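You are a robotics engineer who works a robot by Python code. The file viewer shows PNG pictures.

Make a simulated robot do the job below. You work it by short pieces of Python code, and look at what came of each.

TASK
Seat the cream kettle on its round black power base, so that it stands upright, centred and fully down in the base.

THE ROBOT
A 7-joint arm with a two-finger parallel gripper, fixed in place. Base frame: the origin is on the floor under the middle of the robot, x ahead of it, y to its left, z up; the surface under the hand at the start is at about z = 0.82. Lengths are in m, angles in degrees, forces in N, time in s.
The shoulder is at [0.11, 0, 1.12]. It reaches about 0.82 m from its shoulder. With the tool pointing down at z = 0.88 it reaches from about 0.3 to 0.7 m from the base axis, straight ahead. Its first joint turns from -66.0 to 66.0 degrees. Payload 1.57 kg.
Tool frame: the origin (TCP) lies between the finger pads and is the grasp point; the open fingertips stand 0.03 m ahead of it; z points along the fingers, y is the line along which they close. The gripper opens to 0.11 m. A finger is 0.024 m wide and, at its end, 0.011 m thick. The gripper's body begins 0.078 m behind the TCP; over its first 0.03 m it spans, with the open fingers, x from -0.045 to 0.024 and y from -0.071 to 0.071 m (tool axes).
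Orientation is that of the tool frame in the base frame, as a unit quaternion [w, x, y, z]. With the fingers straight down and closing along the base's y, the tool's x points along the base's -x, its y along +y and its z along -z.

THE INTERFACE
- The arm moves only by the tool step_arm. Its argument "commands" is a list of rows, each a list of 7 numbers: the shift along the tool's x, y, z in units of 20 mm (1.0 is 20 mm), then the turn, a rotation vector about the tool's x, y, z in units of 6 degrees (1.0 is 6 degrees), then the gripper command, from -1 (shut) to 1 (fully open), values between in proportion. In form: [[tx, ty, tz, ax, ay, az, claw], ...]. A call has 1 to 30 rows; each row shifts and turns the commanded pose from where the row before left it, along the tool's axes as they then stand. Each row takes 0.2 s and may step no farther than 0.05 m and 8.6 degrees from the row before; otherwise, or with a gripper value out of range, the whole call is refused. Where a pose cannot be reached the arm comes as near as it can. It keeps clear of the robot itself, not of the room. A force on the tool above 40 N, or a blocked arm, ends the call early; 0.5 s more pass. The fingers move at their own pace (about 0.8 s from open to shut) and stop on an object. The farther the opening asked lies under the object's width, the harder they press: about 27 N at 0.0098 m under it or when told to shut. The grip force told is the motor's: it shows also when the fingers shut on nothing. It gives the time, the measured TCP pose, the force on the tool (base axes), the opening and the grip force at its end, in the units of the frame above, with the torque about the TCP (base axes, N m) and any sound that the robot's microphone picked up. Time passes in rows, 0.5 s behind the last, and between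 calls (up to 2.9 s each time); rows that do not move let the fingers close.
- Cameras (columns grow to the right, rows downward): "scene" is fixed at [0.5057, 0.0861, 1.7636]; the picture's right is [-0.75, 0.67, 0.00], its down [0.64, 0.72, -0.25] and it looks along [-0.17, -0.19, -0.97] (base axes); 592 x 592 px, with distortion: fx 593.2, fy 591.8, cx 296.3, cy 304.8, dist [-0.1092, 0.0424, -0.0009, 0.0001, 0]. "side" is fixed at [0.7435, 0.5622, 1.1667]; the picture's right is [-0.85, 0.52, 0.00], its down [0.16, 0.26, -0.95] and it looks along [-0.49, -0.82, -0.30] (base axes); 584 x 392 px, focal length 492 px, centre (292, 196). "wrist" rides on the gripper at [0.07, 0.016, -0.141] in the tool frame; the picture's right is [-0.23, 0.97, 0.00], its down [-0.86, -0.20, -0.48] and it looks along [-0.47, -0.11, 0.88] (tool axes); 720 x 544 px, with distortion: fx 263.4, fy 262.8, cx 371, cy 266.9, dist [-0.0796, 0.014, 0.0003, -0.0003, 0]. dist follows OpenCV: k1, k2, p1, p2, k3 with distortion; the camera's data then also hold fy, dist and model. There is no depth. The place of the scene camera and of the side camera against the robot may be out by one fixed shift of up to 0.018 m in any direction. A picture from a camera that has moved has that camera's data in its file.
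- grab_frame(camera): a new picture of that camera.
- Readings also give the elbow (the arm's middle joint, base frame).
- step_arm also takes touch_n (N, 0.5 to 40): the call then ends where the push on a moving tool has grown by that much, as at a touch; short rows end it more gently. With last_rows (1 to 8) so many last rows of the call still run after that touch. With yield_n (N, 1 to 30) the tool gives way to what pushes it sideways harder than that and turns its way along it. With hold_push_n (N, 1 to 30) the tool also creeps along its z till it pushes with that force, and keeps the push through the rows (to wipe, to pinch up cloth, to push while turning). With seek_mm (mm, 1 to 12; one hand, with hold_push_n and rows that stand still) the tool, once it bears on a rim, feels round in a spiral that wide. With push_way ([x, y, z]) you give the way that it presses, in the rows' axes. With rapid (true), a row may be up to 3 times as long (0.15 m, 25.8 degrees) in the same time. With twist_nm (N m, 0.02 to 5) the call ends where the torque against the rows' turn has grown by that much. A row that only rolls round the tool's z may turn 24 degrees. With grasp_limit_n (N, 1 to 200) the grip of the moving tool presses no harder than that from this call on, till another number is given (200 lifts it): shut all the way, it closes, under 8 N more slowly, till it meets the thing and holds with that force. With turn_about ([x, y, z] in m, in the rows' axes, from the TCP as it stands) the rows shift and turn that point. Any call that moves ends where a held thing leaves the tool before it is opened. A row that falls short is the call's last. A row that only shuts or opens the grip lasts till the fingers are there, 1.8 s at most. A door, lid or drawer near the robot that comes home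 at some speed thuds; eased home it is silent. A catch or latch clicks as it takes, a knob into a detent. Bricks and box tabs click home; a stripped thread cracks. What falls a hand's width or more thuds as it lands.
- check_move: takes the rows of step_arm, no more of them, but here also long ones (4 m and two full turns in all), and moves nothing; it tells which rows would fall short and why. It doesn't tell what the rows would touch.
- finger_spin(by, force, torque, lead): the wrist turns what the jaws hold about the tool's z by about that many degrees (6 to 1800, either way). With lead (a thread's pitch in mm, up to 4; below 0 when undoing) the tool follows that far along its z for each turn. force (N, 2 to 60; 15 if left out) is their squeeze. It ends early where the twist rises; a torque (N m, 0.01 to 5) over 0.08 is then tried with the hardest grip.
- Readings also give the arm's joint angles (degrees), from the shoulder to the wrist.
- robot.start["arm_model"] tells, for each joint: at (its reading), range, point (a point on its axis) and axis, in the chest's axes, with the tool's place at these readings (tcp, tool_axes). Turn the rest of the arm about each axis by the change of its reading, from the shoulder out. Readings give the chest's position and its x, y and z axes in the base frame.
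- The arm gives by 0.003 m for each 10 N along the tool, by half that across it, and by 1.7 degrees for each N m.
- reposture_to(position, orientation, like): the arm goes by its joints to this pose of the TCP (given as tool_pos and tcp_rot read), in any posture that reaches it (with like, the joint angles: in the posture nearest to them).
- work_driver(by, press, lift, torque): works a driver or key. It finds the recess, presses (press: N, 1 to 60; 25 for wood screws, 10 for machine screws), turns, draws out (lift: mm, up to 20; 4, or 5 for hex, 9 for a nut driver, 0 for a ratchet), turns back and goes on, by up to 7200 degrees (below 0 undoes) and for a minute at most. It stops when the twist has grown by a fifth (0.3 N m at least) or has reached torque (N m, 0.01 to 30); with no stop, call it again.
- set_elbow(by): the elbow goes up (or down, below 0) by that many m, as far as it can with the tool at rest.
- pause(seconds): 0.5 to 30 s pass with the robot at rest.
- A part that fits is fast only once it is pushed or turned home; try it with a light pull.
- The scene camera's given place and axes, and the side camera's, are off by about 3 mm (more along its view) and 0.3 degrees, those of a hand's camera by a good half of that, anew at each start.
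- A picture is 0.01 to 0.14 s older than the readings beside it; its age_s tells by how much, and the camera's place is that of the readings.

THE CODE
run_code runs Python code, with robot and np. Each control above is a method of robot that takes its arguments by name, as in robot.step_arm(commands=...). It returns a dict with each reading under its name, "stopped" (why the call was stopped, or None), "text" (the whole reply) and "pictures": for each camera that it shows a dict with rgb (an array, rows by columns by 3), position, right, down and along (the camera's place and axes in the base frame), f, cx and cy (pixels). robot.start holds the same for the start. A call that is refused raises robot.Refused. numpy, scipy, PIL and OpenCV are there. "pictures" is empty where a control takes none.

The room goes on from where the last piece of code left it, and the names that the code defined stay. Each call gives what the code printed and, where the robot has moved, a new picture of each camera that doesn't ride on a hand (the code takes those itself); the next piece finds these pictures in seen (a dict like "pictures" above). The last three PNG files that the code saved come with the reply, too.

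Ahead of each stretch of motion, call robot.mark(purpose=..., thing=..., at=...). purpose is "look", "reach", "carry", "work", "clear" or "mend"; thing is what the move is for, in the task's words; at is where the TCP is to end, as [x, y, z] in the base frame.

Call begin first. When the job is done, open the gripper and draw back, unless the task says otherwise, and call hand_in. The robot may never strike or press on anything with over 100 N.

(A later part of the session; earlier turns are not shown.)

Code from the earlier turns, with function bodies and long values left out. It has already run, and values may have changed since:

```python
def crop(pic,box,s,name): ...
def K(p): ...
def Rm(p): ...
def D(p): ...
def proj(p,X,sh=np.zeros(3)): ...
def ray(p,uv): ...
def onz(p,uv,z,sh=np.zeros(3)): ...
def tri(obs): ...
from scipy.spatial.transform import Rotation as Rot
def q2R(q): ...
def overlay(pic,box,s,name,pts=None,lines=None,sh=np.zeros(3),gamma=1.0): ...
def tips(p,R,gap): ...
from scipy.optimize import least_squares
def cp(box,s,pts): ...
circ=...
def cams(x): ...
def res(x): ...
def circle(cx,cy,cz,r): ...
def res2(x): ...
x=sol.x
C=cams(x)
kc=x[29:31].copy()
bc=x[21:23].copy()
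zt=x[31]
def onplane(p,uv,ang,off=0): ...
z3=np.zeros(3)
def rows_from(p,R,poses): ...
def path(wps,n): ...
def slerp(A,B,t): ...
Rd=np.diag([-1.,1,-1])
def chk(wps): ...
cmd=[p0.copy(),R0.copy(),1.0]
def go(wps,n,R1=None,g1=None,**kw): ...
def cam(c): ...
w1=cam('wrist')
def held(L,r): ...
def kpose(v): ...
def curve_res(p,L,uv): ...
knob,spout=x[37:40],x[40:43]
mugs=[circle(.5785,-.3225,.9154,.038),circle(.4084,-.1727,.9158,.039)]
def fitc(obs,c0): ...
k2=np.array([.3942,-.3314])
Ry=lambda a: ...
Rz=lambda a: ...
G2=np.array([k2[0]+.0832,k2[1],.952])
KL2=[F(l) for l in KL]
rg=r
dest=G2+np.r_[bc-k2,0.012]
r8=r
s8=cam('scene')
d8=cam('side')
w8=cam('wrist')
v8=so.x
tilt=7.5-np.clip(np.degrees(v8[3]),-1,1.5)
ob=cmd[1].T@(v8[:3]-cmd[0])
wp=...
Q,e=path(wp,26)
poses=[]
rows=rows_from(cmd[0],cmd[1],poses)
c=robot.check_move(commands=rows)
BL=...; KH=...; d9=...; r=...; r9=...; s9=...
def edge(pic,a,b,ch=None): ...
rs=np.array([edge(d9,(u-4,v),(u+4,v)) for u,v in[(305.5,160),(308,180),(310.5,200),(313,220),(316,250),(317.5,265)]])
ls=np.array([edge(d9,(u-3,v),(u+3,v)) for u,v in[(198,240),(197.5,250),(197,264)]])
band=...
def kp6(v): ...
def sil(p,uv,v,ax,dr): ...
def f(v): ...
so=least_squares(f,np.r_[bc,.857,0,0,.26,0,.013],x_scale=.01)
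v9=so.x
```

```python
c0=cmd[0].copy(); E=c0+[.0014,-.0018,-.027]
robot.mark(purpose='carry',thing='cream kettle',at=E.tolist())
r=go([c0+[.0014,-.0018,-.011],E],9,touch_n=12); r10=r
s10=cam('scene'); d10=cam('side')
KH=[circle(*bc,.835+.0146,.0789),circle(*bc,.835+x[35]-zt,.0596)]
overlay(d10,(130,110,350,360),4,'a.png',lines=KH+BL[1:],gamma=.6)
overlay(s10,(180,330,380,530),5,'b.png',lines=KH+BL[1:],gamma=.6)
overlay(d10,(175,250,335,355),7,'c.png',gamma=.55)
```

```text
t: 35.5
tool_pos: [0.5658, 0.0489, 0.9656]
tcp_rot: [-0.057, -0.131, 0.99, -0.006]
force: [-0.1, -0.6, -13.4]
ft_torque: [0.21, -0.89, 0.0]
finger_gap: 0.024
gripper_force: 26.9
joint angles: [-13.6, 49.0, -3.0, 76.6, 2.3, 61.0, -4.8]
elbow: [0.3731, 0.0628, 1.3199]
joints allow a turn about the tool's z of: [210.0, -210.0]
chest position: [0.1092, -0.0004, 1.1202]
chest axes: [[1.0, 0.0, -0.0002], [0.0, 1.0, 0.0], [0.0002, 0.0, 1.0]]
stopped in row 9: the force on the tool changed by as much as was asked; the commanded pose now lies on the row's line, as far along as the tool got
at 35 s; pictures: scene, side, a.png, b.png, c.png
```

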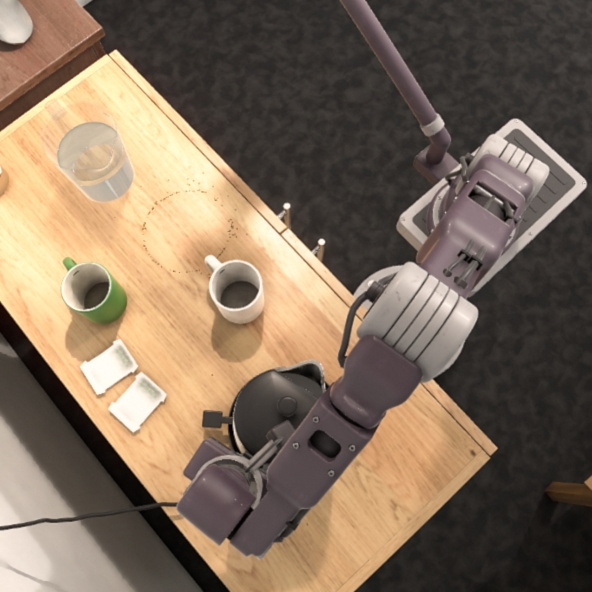

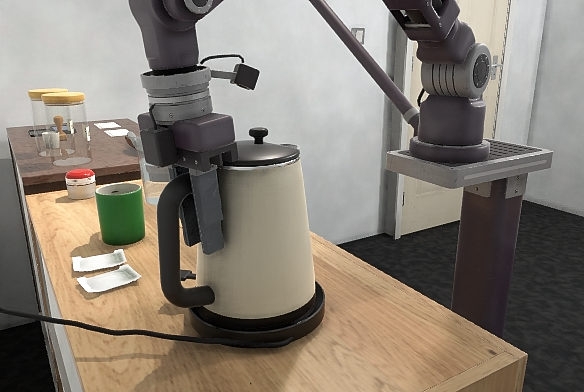

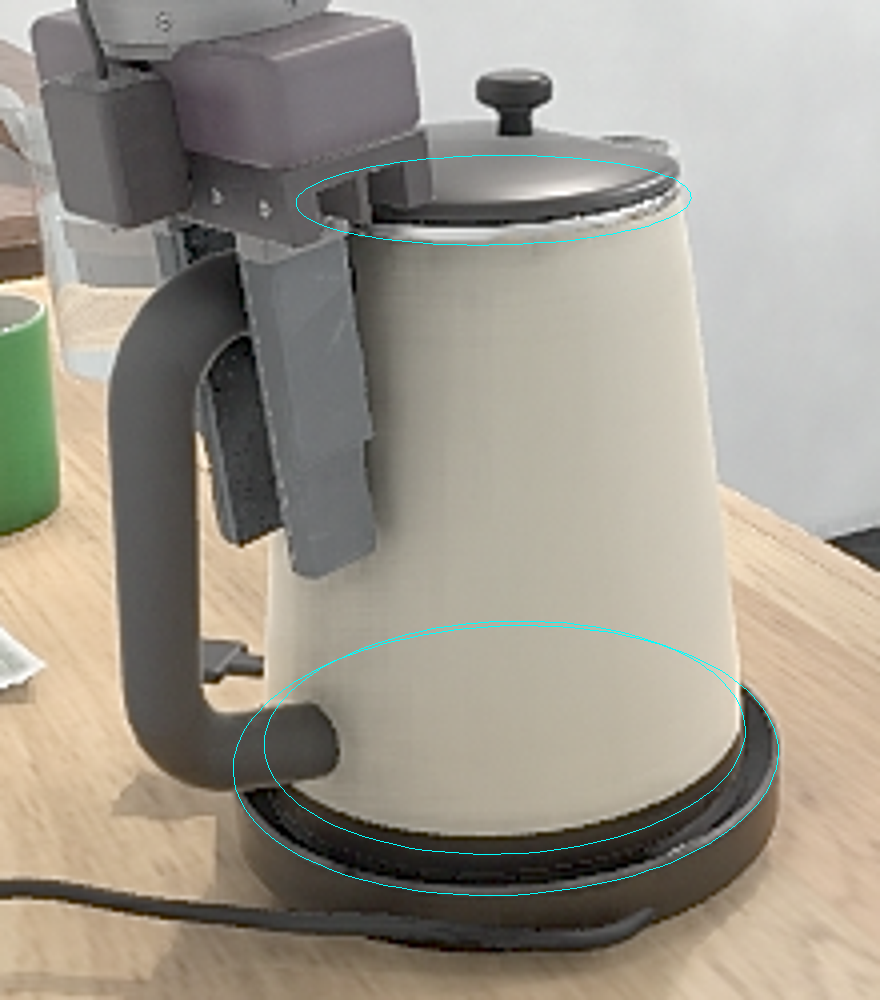

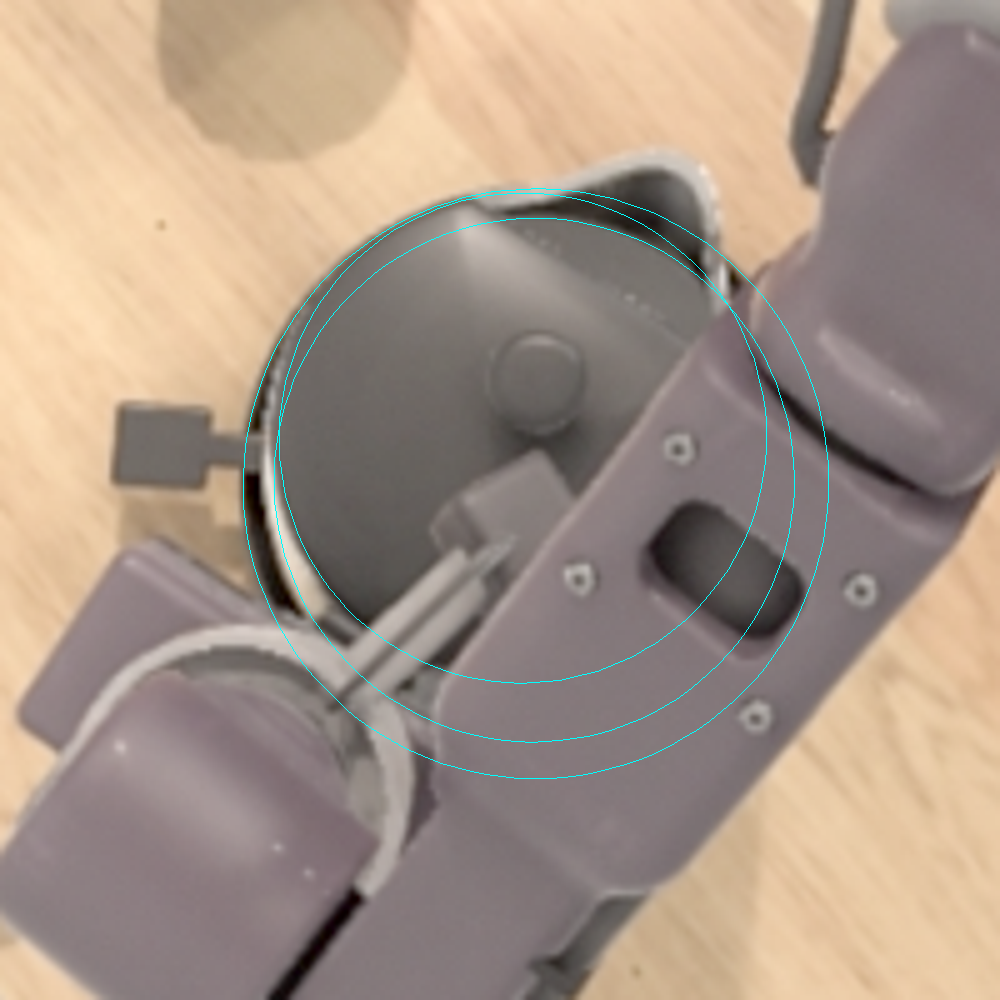

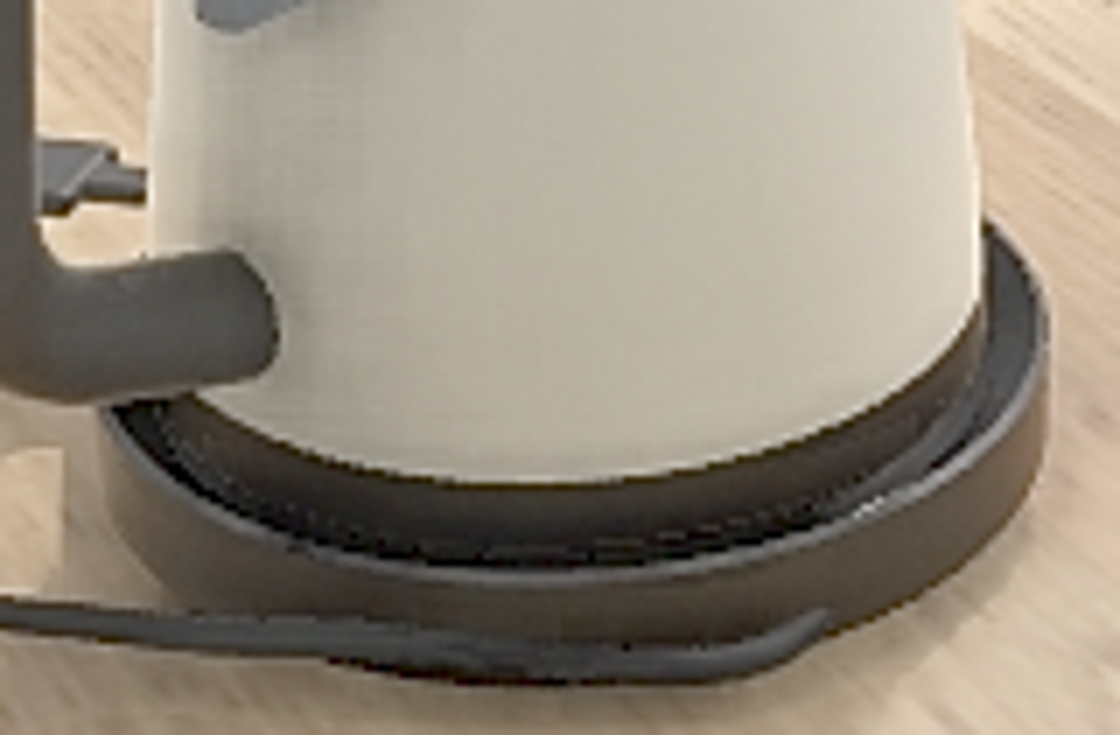

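```python
def kfit(d,s,kd,ks,sp,v0,wt=.01):
    F,ax=kp6(v0)
    o=np.array(d['position']); a0=np.arctan2(o[1]-v0[1],o[0]-v0[0])
    def wall(a,h): 
        rr=.0688-.113*(h+zt-.931); return proj(d,v0[:3]+[rr*np.cos(a),rr*np.sin(a),h])[0]
    rs=[edge(d,wall(a0+1.45,h)-[3,0],wall(a0+1.45,h)+[3,0]) for h in np.arange(.04,.18,.015)]
    ls=[edge(d,wall(a0-1.45,h)-[3,0],wall(a0-1.45,h)+[3,0]) for h in (.04,.05,.06,.07)]
    band=[edge(d,wall(a0+a,.0146)-[0,4],wall(a0+a,.0146)+[0,4]) for a in np.linspace(-.75,1.1,12)]
    def f(v):
        F,ax=kp6(v)
        return np.r_[(proj(d,F(knob))-kd).ravel(),(proj(s,F(np.array([knob,spout])))-[ks,sp]).ravel(),curve_res(d,F(circle(*kc,zt+.0146,.0789)),band),sil(d,np.array(rs+ls),v,ax,.0006),v[3]/wt,v[4]/wt]
    so=least_squares(f,v0,x_scale=.01); v=so.x; print(v[:3],np.degrees(v[3:6]),so.cost,'offset',v[:2]-bc); return v
v10=kfit(d10,s10,cp((130,110),4,(514,78)),cp((180,330),5,(538,382)),cp((180,330),5,(692,162)),np.r_[bc,.841,0,0,.27])
```

```text
[0.4869 0.0278 0.8407] [ 0.5982  0.3327 15.9027] 9.416526805992826 offset [ 0.0004 -0.0002]
at 35 s; pictures: none, as the robot has not moved
```

```python
cmd[0]=np.array([E[0],E[1],r10['tool_pos'][2]])
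E2=cmd[0]-[0,0,.008]
robot.mark(purpose='carry',thing='cream kettle',at=E2.tolist())
r=go([E2],4,touch_n=28); r11=r
s11=cam('scene'); d11=cam('side')
overlay(d11,(130,110,350,360),4,'a.png',lines=KH+BL[1:],gamma=.6)
overlay(s11,(180,330,380,530),5,'b.png',lines=KH+BL[1:],gamma=.6)
overlay(d11,(175,250,335,355),7,'c.png',gamma=.55)
```

```text
t: 36.6
tool_pos: [0.5661, 0.0494, 0.9654]
tcp_rot: [-0.058, -0.132, 0.99, -0.009]
force: [0.0, -1.2, 9.9]
ft_torque: [0.15, -0.55, -0.01]
finger_gap: 0.024
gripper_force: 26.9
joint angles: [-13.7, 49.2, -3.0, 76.1, 2.1, 61.5, -4.6]
elbow: [0.3761, 0.0619, 1.3204]
joints allow a turn about the tool's z of: [210.0, -210.0]
chest position: [0.1089, -0.0004, 1.1202]
chest axes: [[1.0, 0.0, 0.0001], [0.0, 1.0, 0.0], [-0.0001, 0.0, 1.0]]
at 37 s; pictures: scene, side, a.png, b.png, c.png
```

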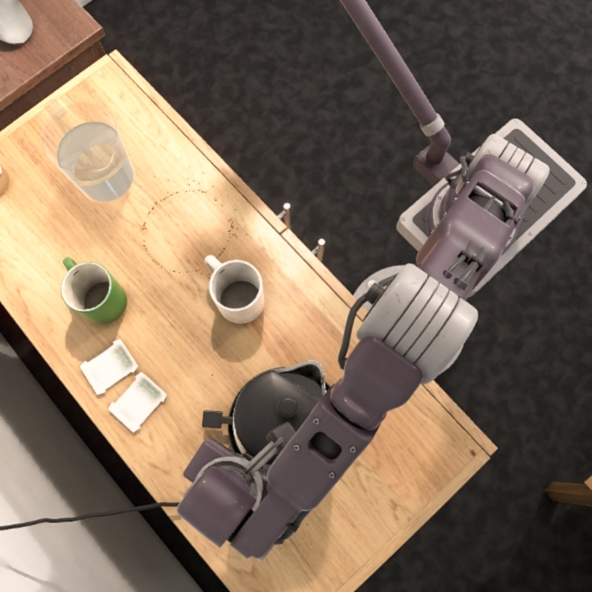

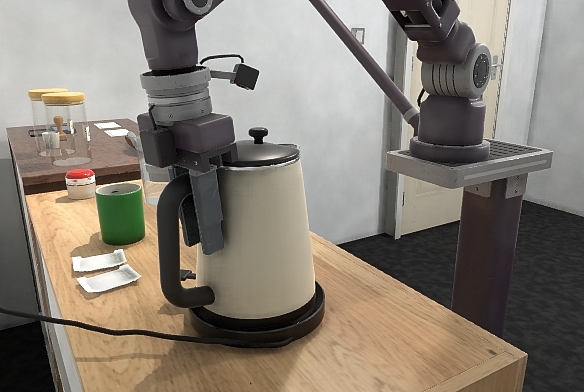

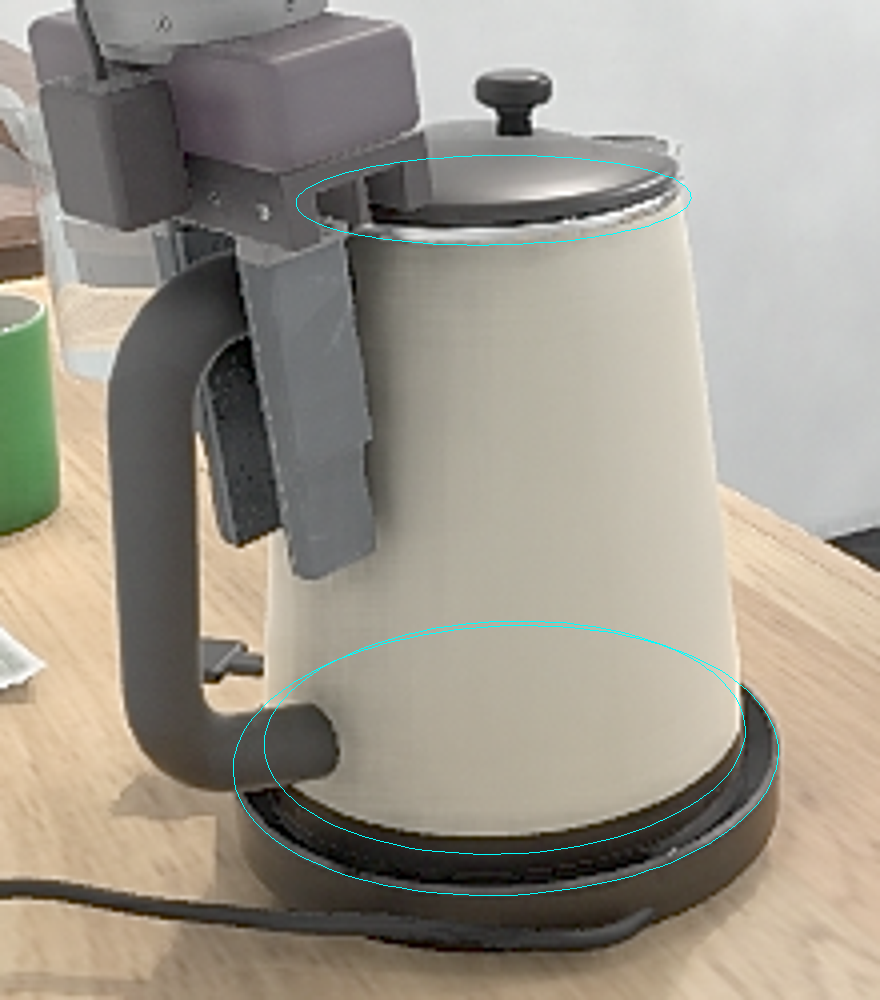

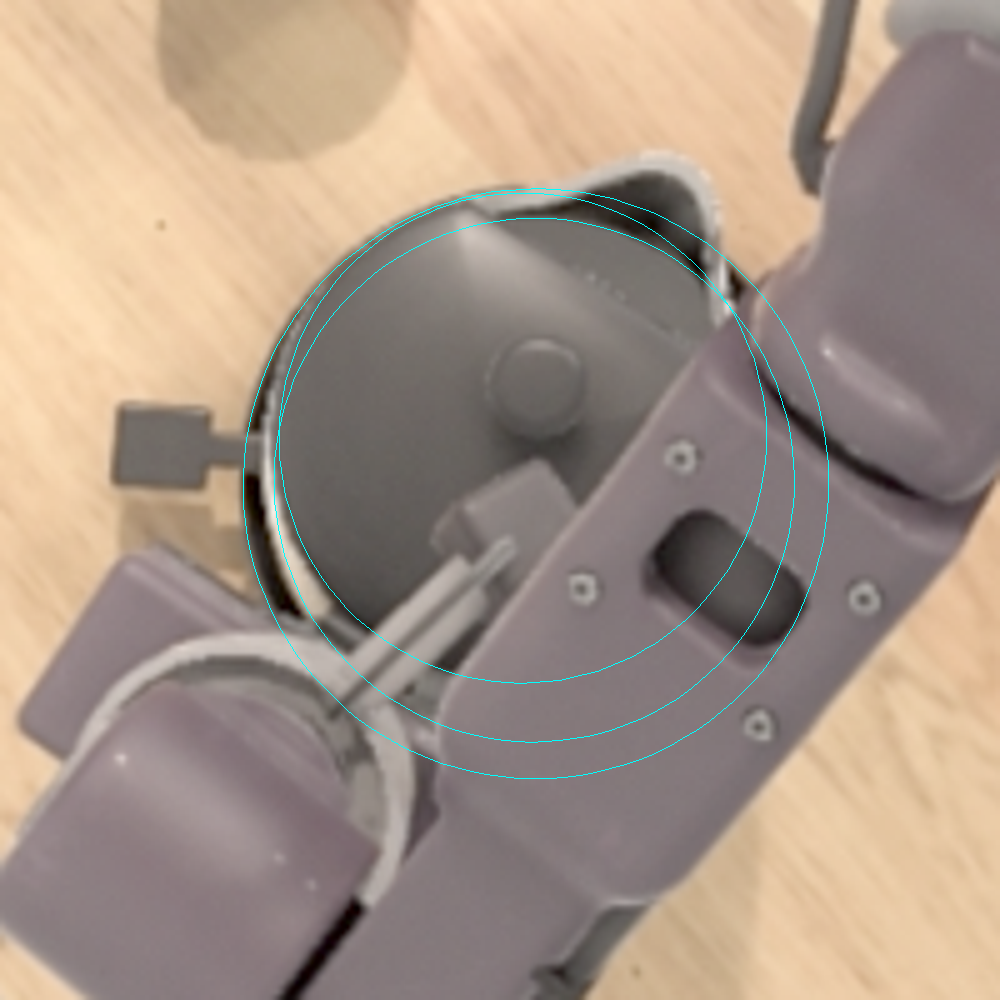

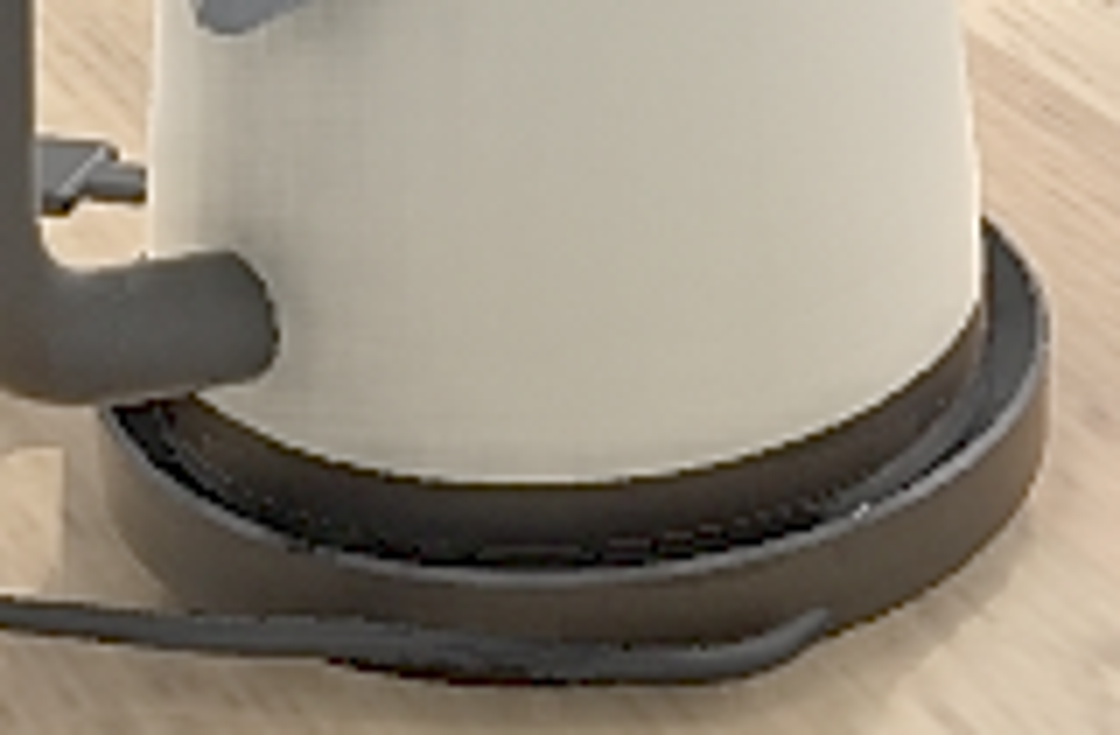

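```python
def avg(c,n=8):
    p=cam(c); p['rgb']=np.mean([cam(c)['rgb'].astype(float) for _ in range(n)],0); return p
dA=avg('side'); sA=avg('scene')
overlay(C['side'],(180,255,335,355),8,'a.png',lines=[circle(*bc,zt,.0895)],gamma=.5)
overlay(dA,(180,255,335,355),8,'b.png',gamma=.4)
overlay(C['side'],(160,195,235,245),14,'c.png',gamma=.5)
```

```text
at 37 s; pictures: a.png, b.png, c.png
```

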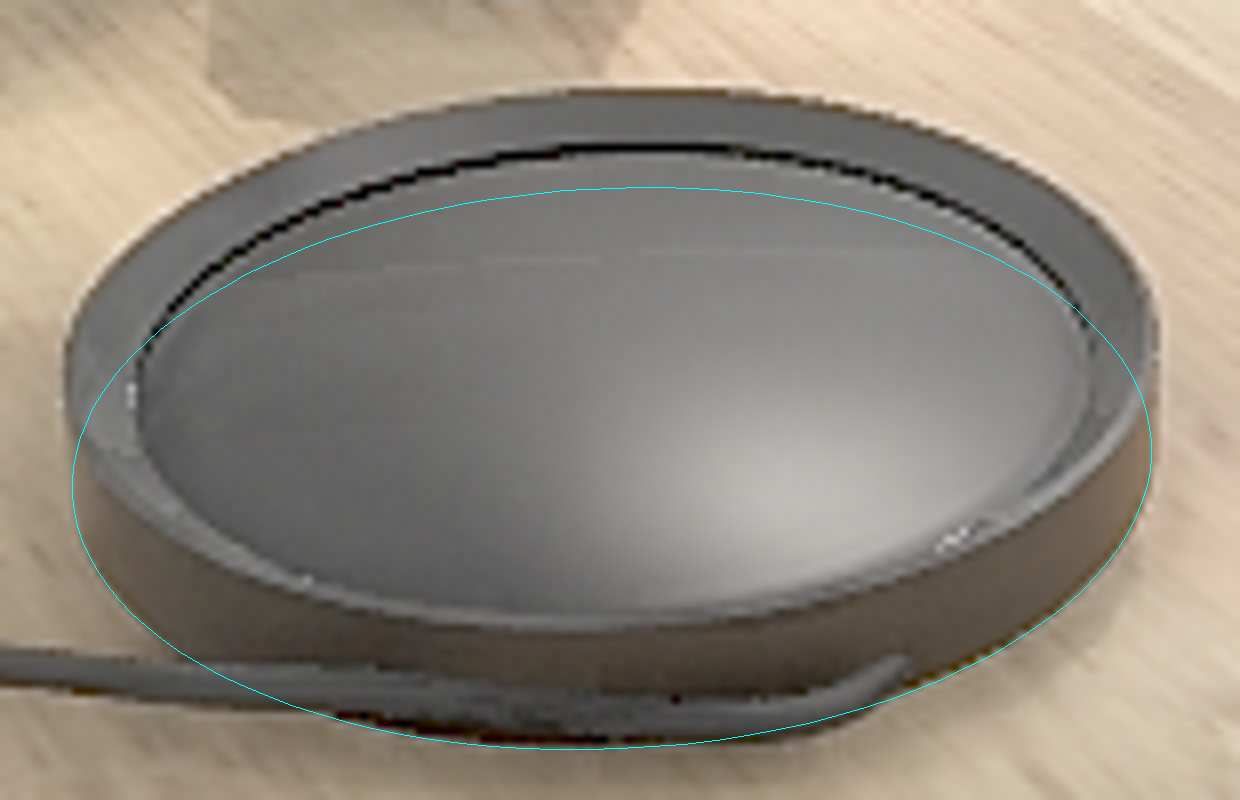

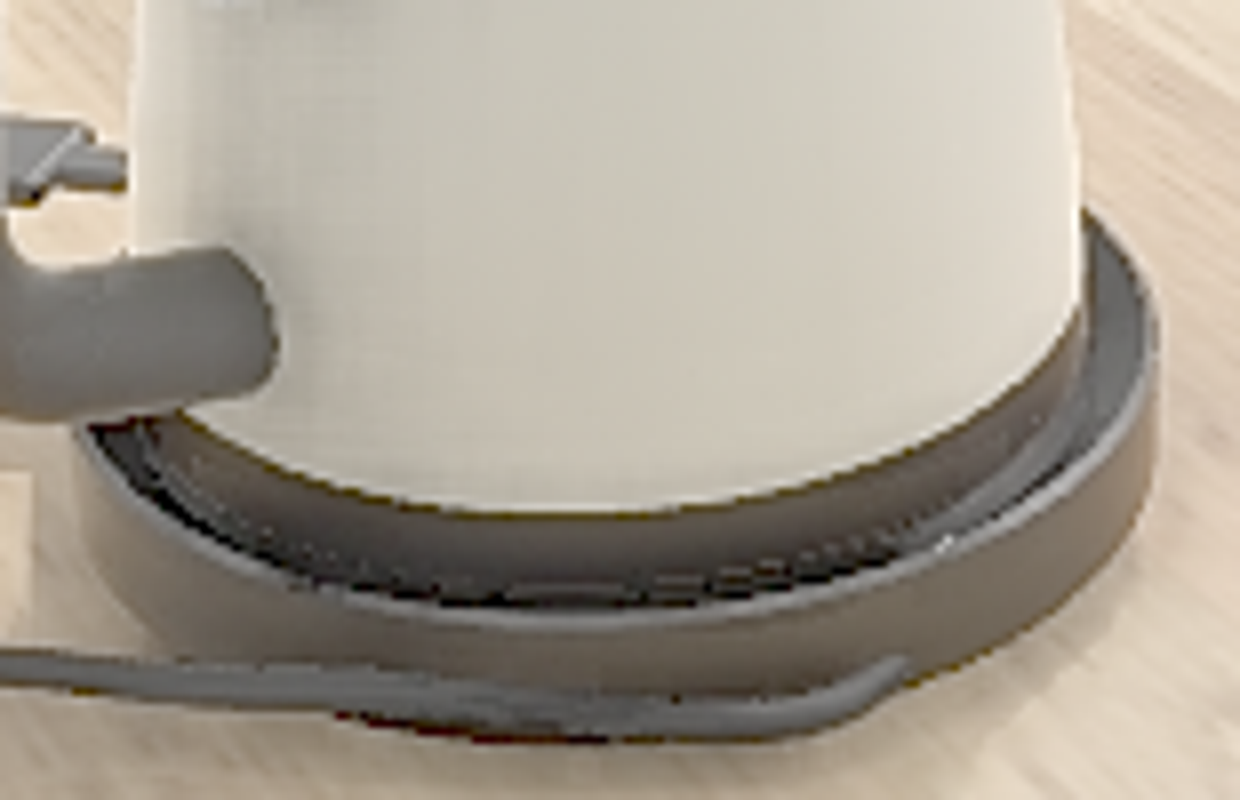

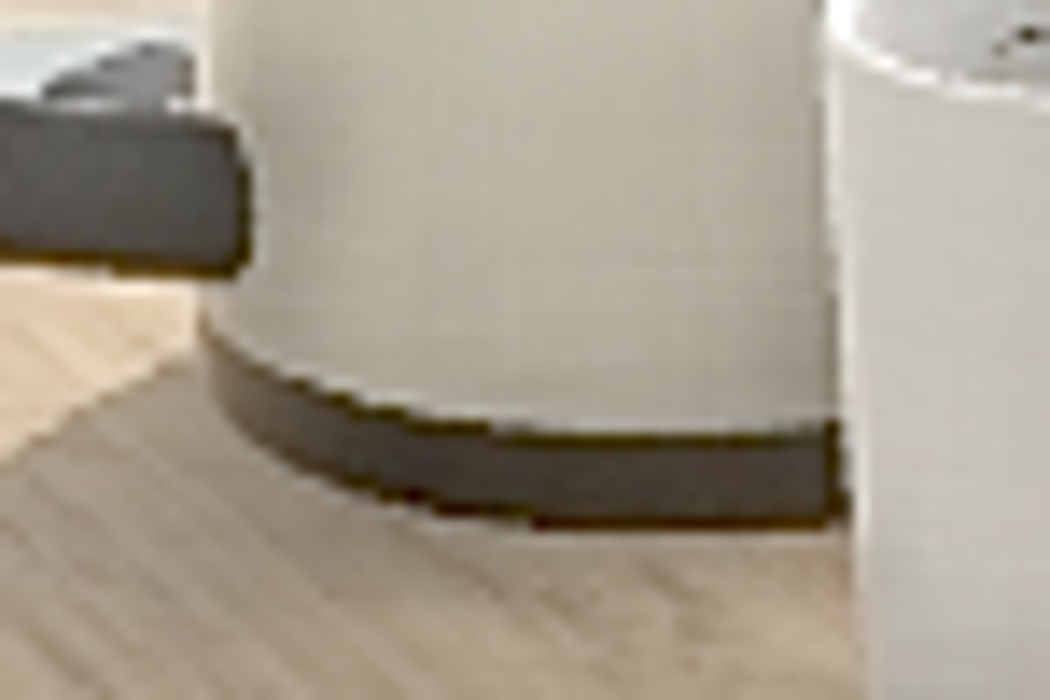

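```python
overlay(sA,(195,350,335,470),9,'a.png',lines=[circle(*x[25:29])],gamma=.55)
overlay(w1,(255,125,395,245),9,'b.png',gamma=.55)
overlay(dA,(150,120,320,320),6,'c.png',gamma=.55)
```

```text
at 37 s; pictures: a.png, b.png, c.png
```

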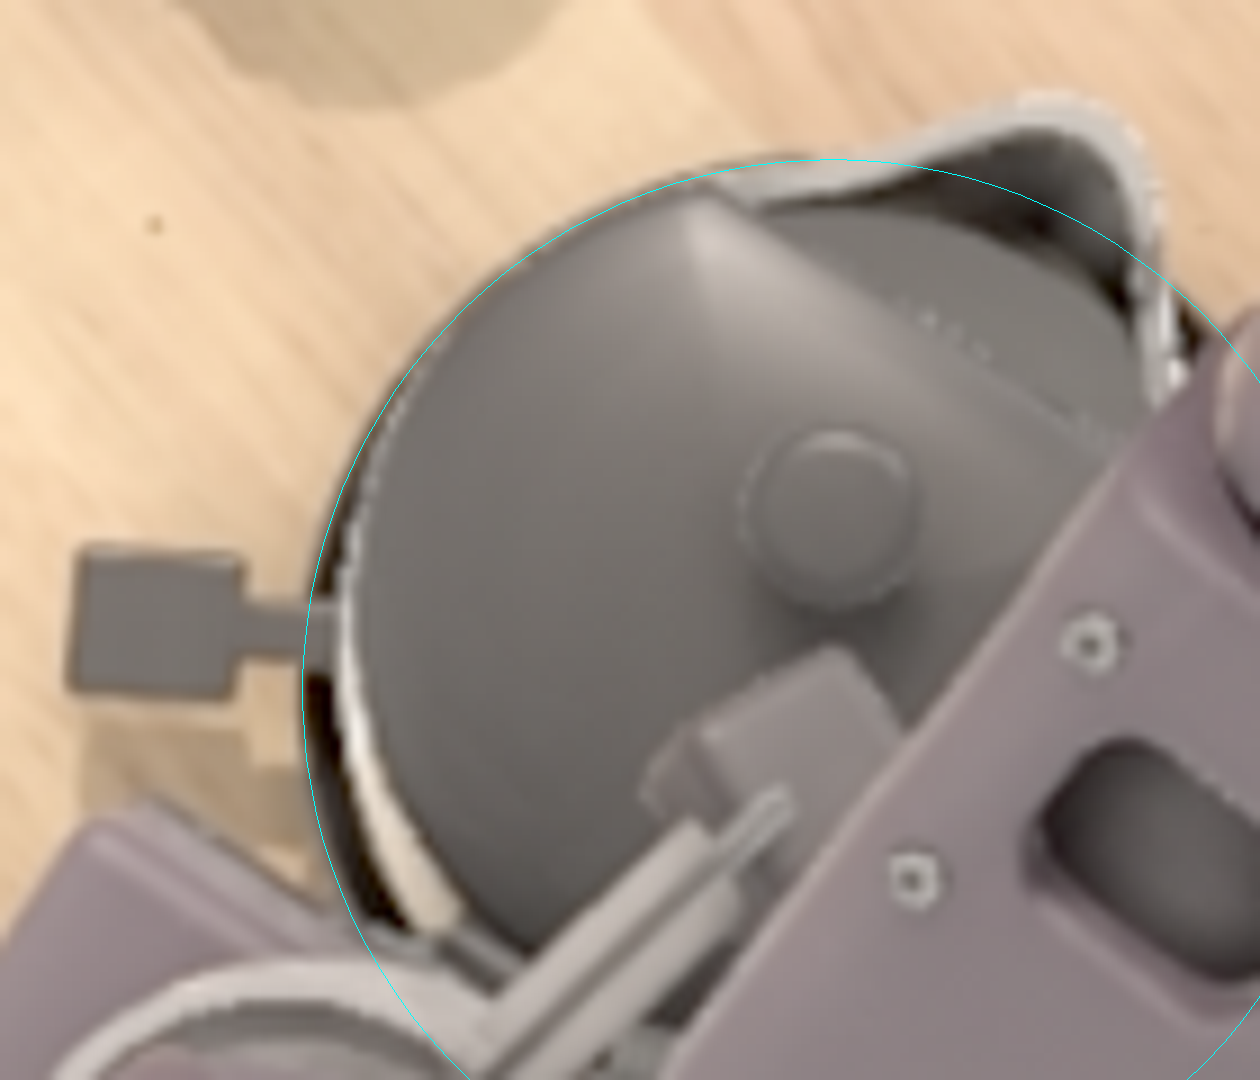

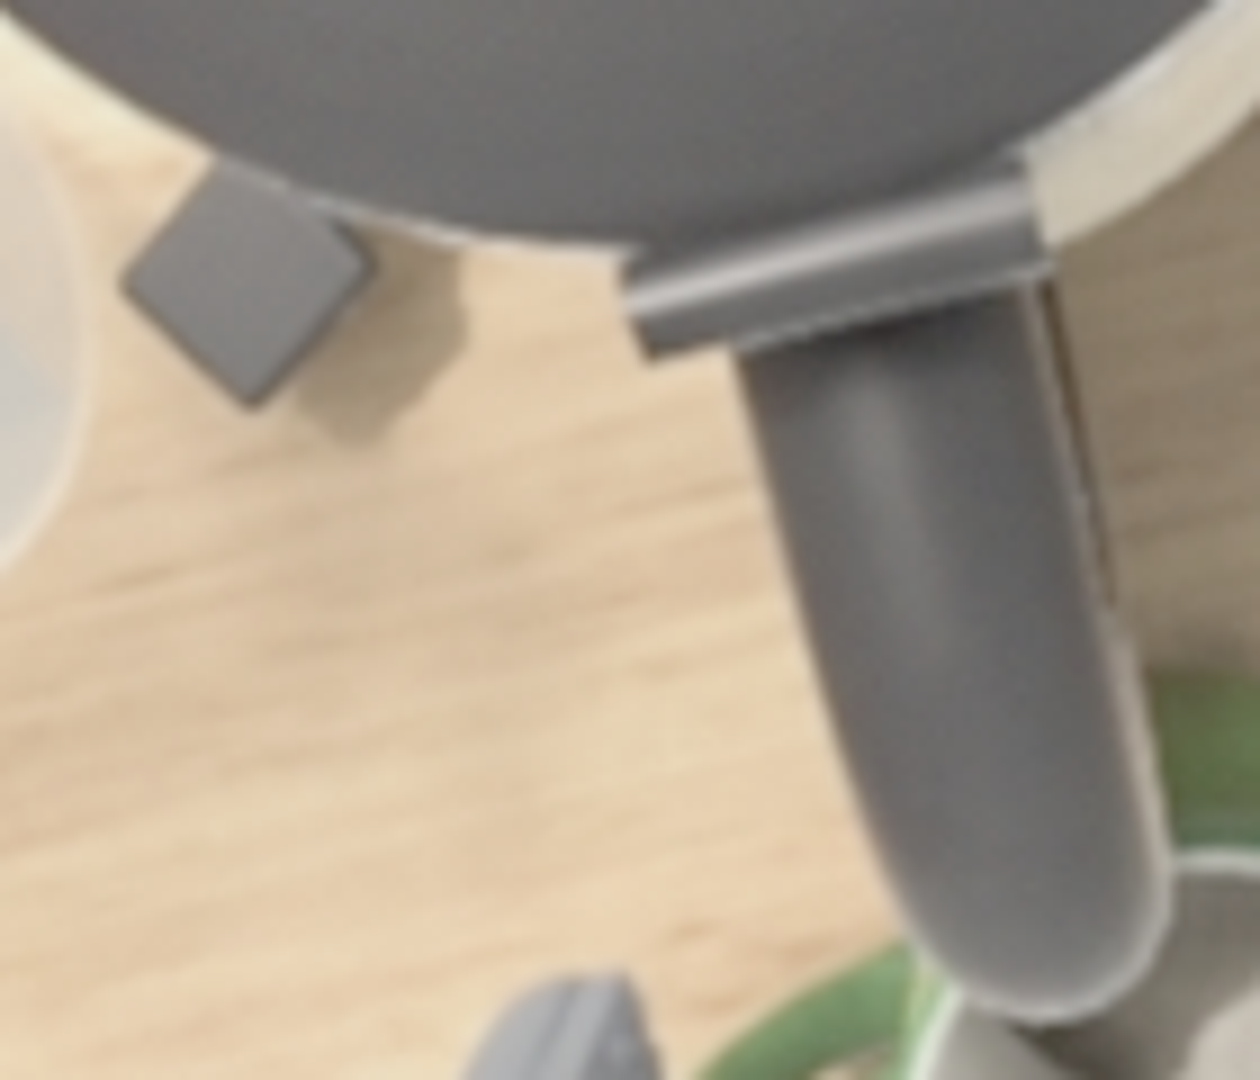

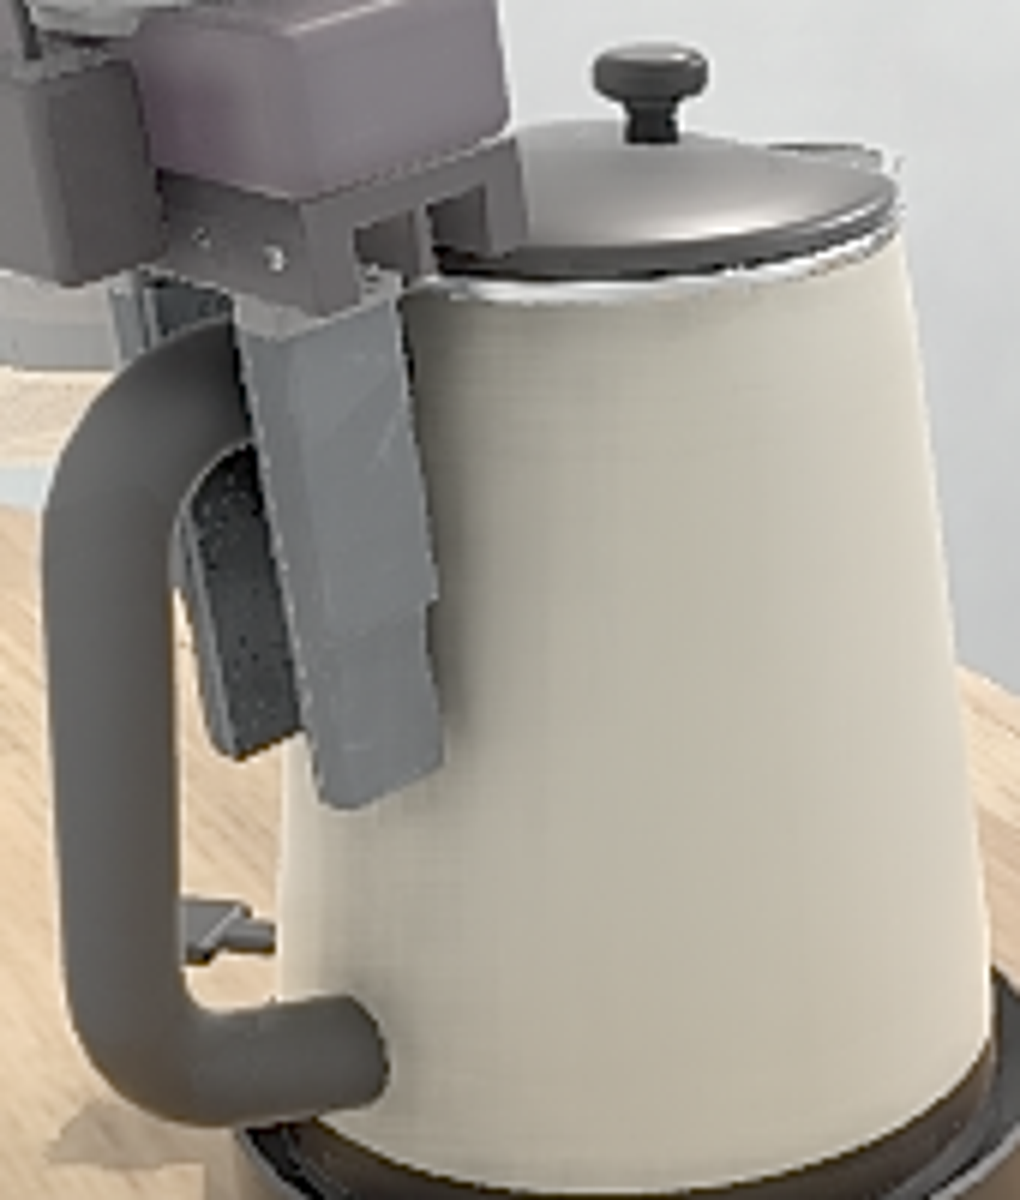

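```python
Xp,e_=tri([(sA,cp((195,350),9,(235,700)),z3),(dA,cp((180,255),8,(82,128)),z3)]); print('paddle inner corner',Xp,e_)
pad_now=onz(sA,cp((195,350),9,[(78,548),(66,692),(235,700)]),Xp[2])
pad_old=onz(w1,cp((255,125),9,[(118,285),(251,412),(378,266)]),Xp[2]-.017)
hin=onz(w1,cp((255,125),9,[(630,312),(1035,212)]),1.02); tip=onz(w1,cp((255,125),9,[(1065,1020)]),.98)
lid=fitc([(w1,cp((255,125),9,[(0,8),(210,155),(400,222),(600,248),(1060,122),(1210,5)])),(w1,cp((0,0),3,[(604,30),(630,170),(700,315)])),circ['ktop'][0][:0]+(C['scene'],circ['ktop'][0][1])],[*kc,1.017,.06])
print('lid old',lid,'hinge',hin,hin.mean(0),'tip',tip)
k0=lid[0][:2]
print('old yaw',np.degrees(np.arctan2(*(tip[0,:2]-k0)[::-1])),np.degrees(np.arctan2(*(hin[1]-hin[0])[1::-1]))-90)
print(pad_old[:,:2]-k0,pad_now)
for yw in (14.5,15,15.5,16): print(yw,(pad_now[:,:2]-(pad_old[:,:2]-k0)@Rz(yw)[:2,:2].T).mean(0))
for z in (1.031,1.035):
    L=onz(sA,cp((195,350),9,[(700,186),(560,245),(450,345),(385,470),(354,620),(380,770),(450,890)]),z)
    so=least_squares(lambda c:np.linalg.norm(L[:,:2]-c,axis=1)-lid[0][3],bc); print('lid now',z,so.x,so.fun)
kn=tri([(sA,cp((195,350),9,(831,518)),z3),(dA,cp((150,120),6,(651,72)),z3)]); print('knob',kn, kn[0][:2]+.012*np.array([np.cos(.265),np.sin(.265)]))
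def ring_edges(p,c,angs,w=3):
    o=[];m=proj(p,c[:3])[0]
    for a in np.radians(angs):
        u=proj(p,[c[0]+c[3]*np.cos(a),c[1]+c[3]*np.sin(a),c[2]])[0]; n=(u-m)/np.linalg.norm(u-m); o.append(edge(p,u-w*n,u+w*n))
    return np.array(o)
c0=x[25:29]
print('base outline',fitc([(C['scene'],ring_edges(C['scene'],c0,np.arange(100,385,8))),(C['side'],ring_edges(C['side'],c0,np.arange(150,330,8)))],c0))
```

```text
paddle inner corner [ 0.5591 -0.0311  0.8725] [array([ 2.3, -0.8]), array([-2.7, -0. ])]
lid old (array([ 0.3966, -0.3322,  1.0159,  0.0605]), np.float64(6.549468987846626)) hinge [[ 0.4592 -0.3457  1.02  ]
 [ 0.4594 -0.3174  1.02  ]] [ 0.4593 -0.3315  1.02  ] tip [[ 0.5329 -0.3321  0.98  ]]
old yaw 0.0547501026797548 -0.46315470830131744
[[ 0.0531 -0.1099]
 [ 0.0731 -0.0984]
 [ 0.0596 -0.0749]] [[ 0.5659 -0.0687  0.8725]
 [ 0.5825 -0.0518  0.8725]
 [ 0.5624 -0.0324  0.8725]]
14.5 [0.4867 0.0249]
15 [0.486  0.0241]
15.5 [0.4854 0.0234]
16 [0.4847 0.0227]
lid now 1.031 [0.4879 0.0291] [-0.0003 -0.      0.0002 -0.0002  0.0004  0.0002 -0.0005]
lid now 1.035 [0.4878 0.0297] [-0.0004 -0.      0.0002 -0.0002  0.0004  0.0002 -0.0006]
knob (array([0.4777, 0.0242, 1.0603]), [array([ 0.2, -0.1]), array([-0.2,  0. ])]) [0.4892 0.0273]
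base outline (array([0.4867, 0.0279, 0.8433, 0.0899]), np.float64(2.363822218372137))
at 37 s; pictures: none, as the robot has not moved
```

```python
a=cmd[0]+[0,0,.0035]; Ra=Rz(15)@Ry(tilt-.8)@Rd
robot.mark(purpose='clear',thing='cream kettle',at=[.59,.057,1.11])
r=robot.step_arm(commands=rows_from(cmd[0],cmd[1],[(a,Ra,-1)])+[[0,0,0,0,0,0,-.1]]); cmd[:]=[a,Ra,-.1]; print(r['text']); r12=r
dB=avg('side',4); sB=avg('scene',4)
overlay(sB,(195,350,335,470),9,'a.png',lines=[circle(.4867,.0279,.8433,.0899)],gamma=.55)
overlay(dB,(180,255,335,355),8,'b.png',gamma=.4)
overlay(dB,(150,120,320,320),6,'c.png',gamma=.55)
```

```text
t: 38.3
tool_pos: [0.5672, 0.0493, 0.9615]
tcp_rot: [-0.048, -0.131, 0.99, -0.006]
force: [0.1, -0.1, 0.1]
ft_torque: [0.02, 0.02, 0.0]
finger_gap: 0.0501
gripper_force: 0.1
joint angles: [-13.8, 48.8, -3.2, 78.1, 2.4, 58.8, -4.9]
elbow: [0.3711, 0.0612, 1.321]
joints allow a turn about the tool's z of: [210.0, -210.0]
chest position: [0.109, -0.0004, 1.1202]
chest axes: [[1.0, 0.0, 0.0], [0.0, 1.0, 0.0], [0.0, 0.0, 1.0]]
at 38 s; pictures: scene, side, a.png, b.png, c.png
```

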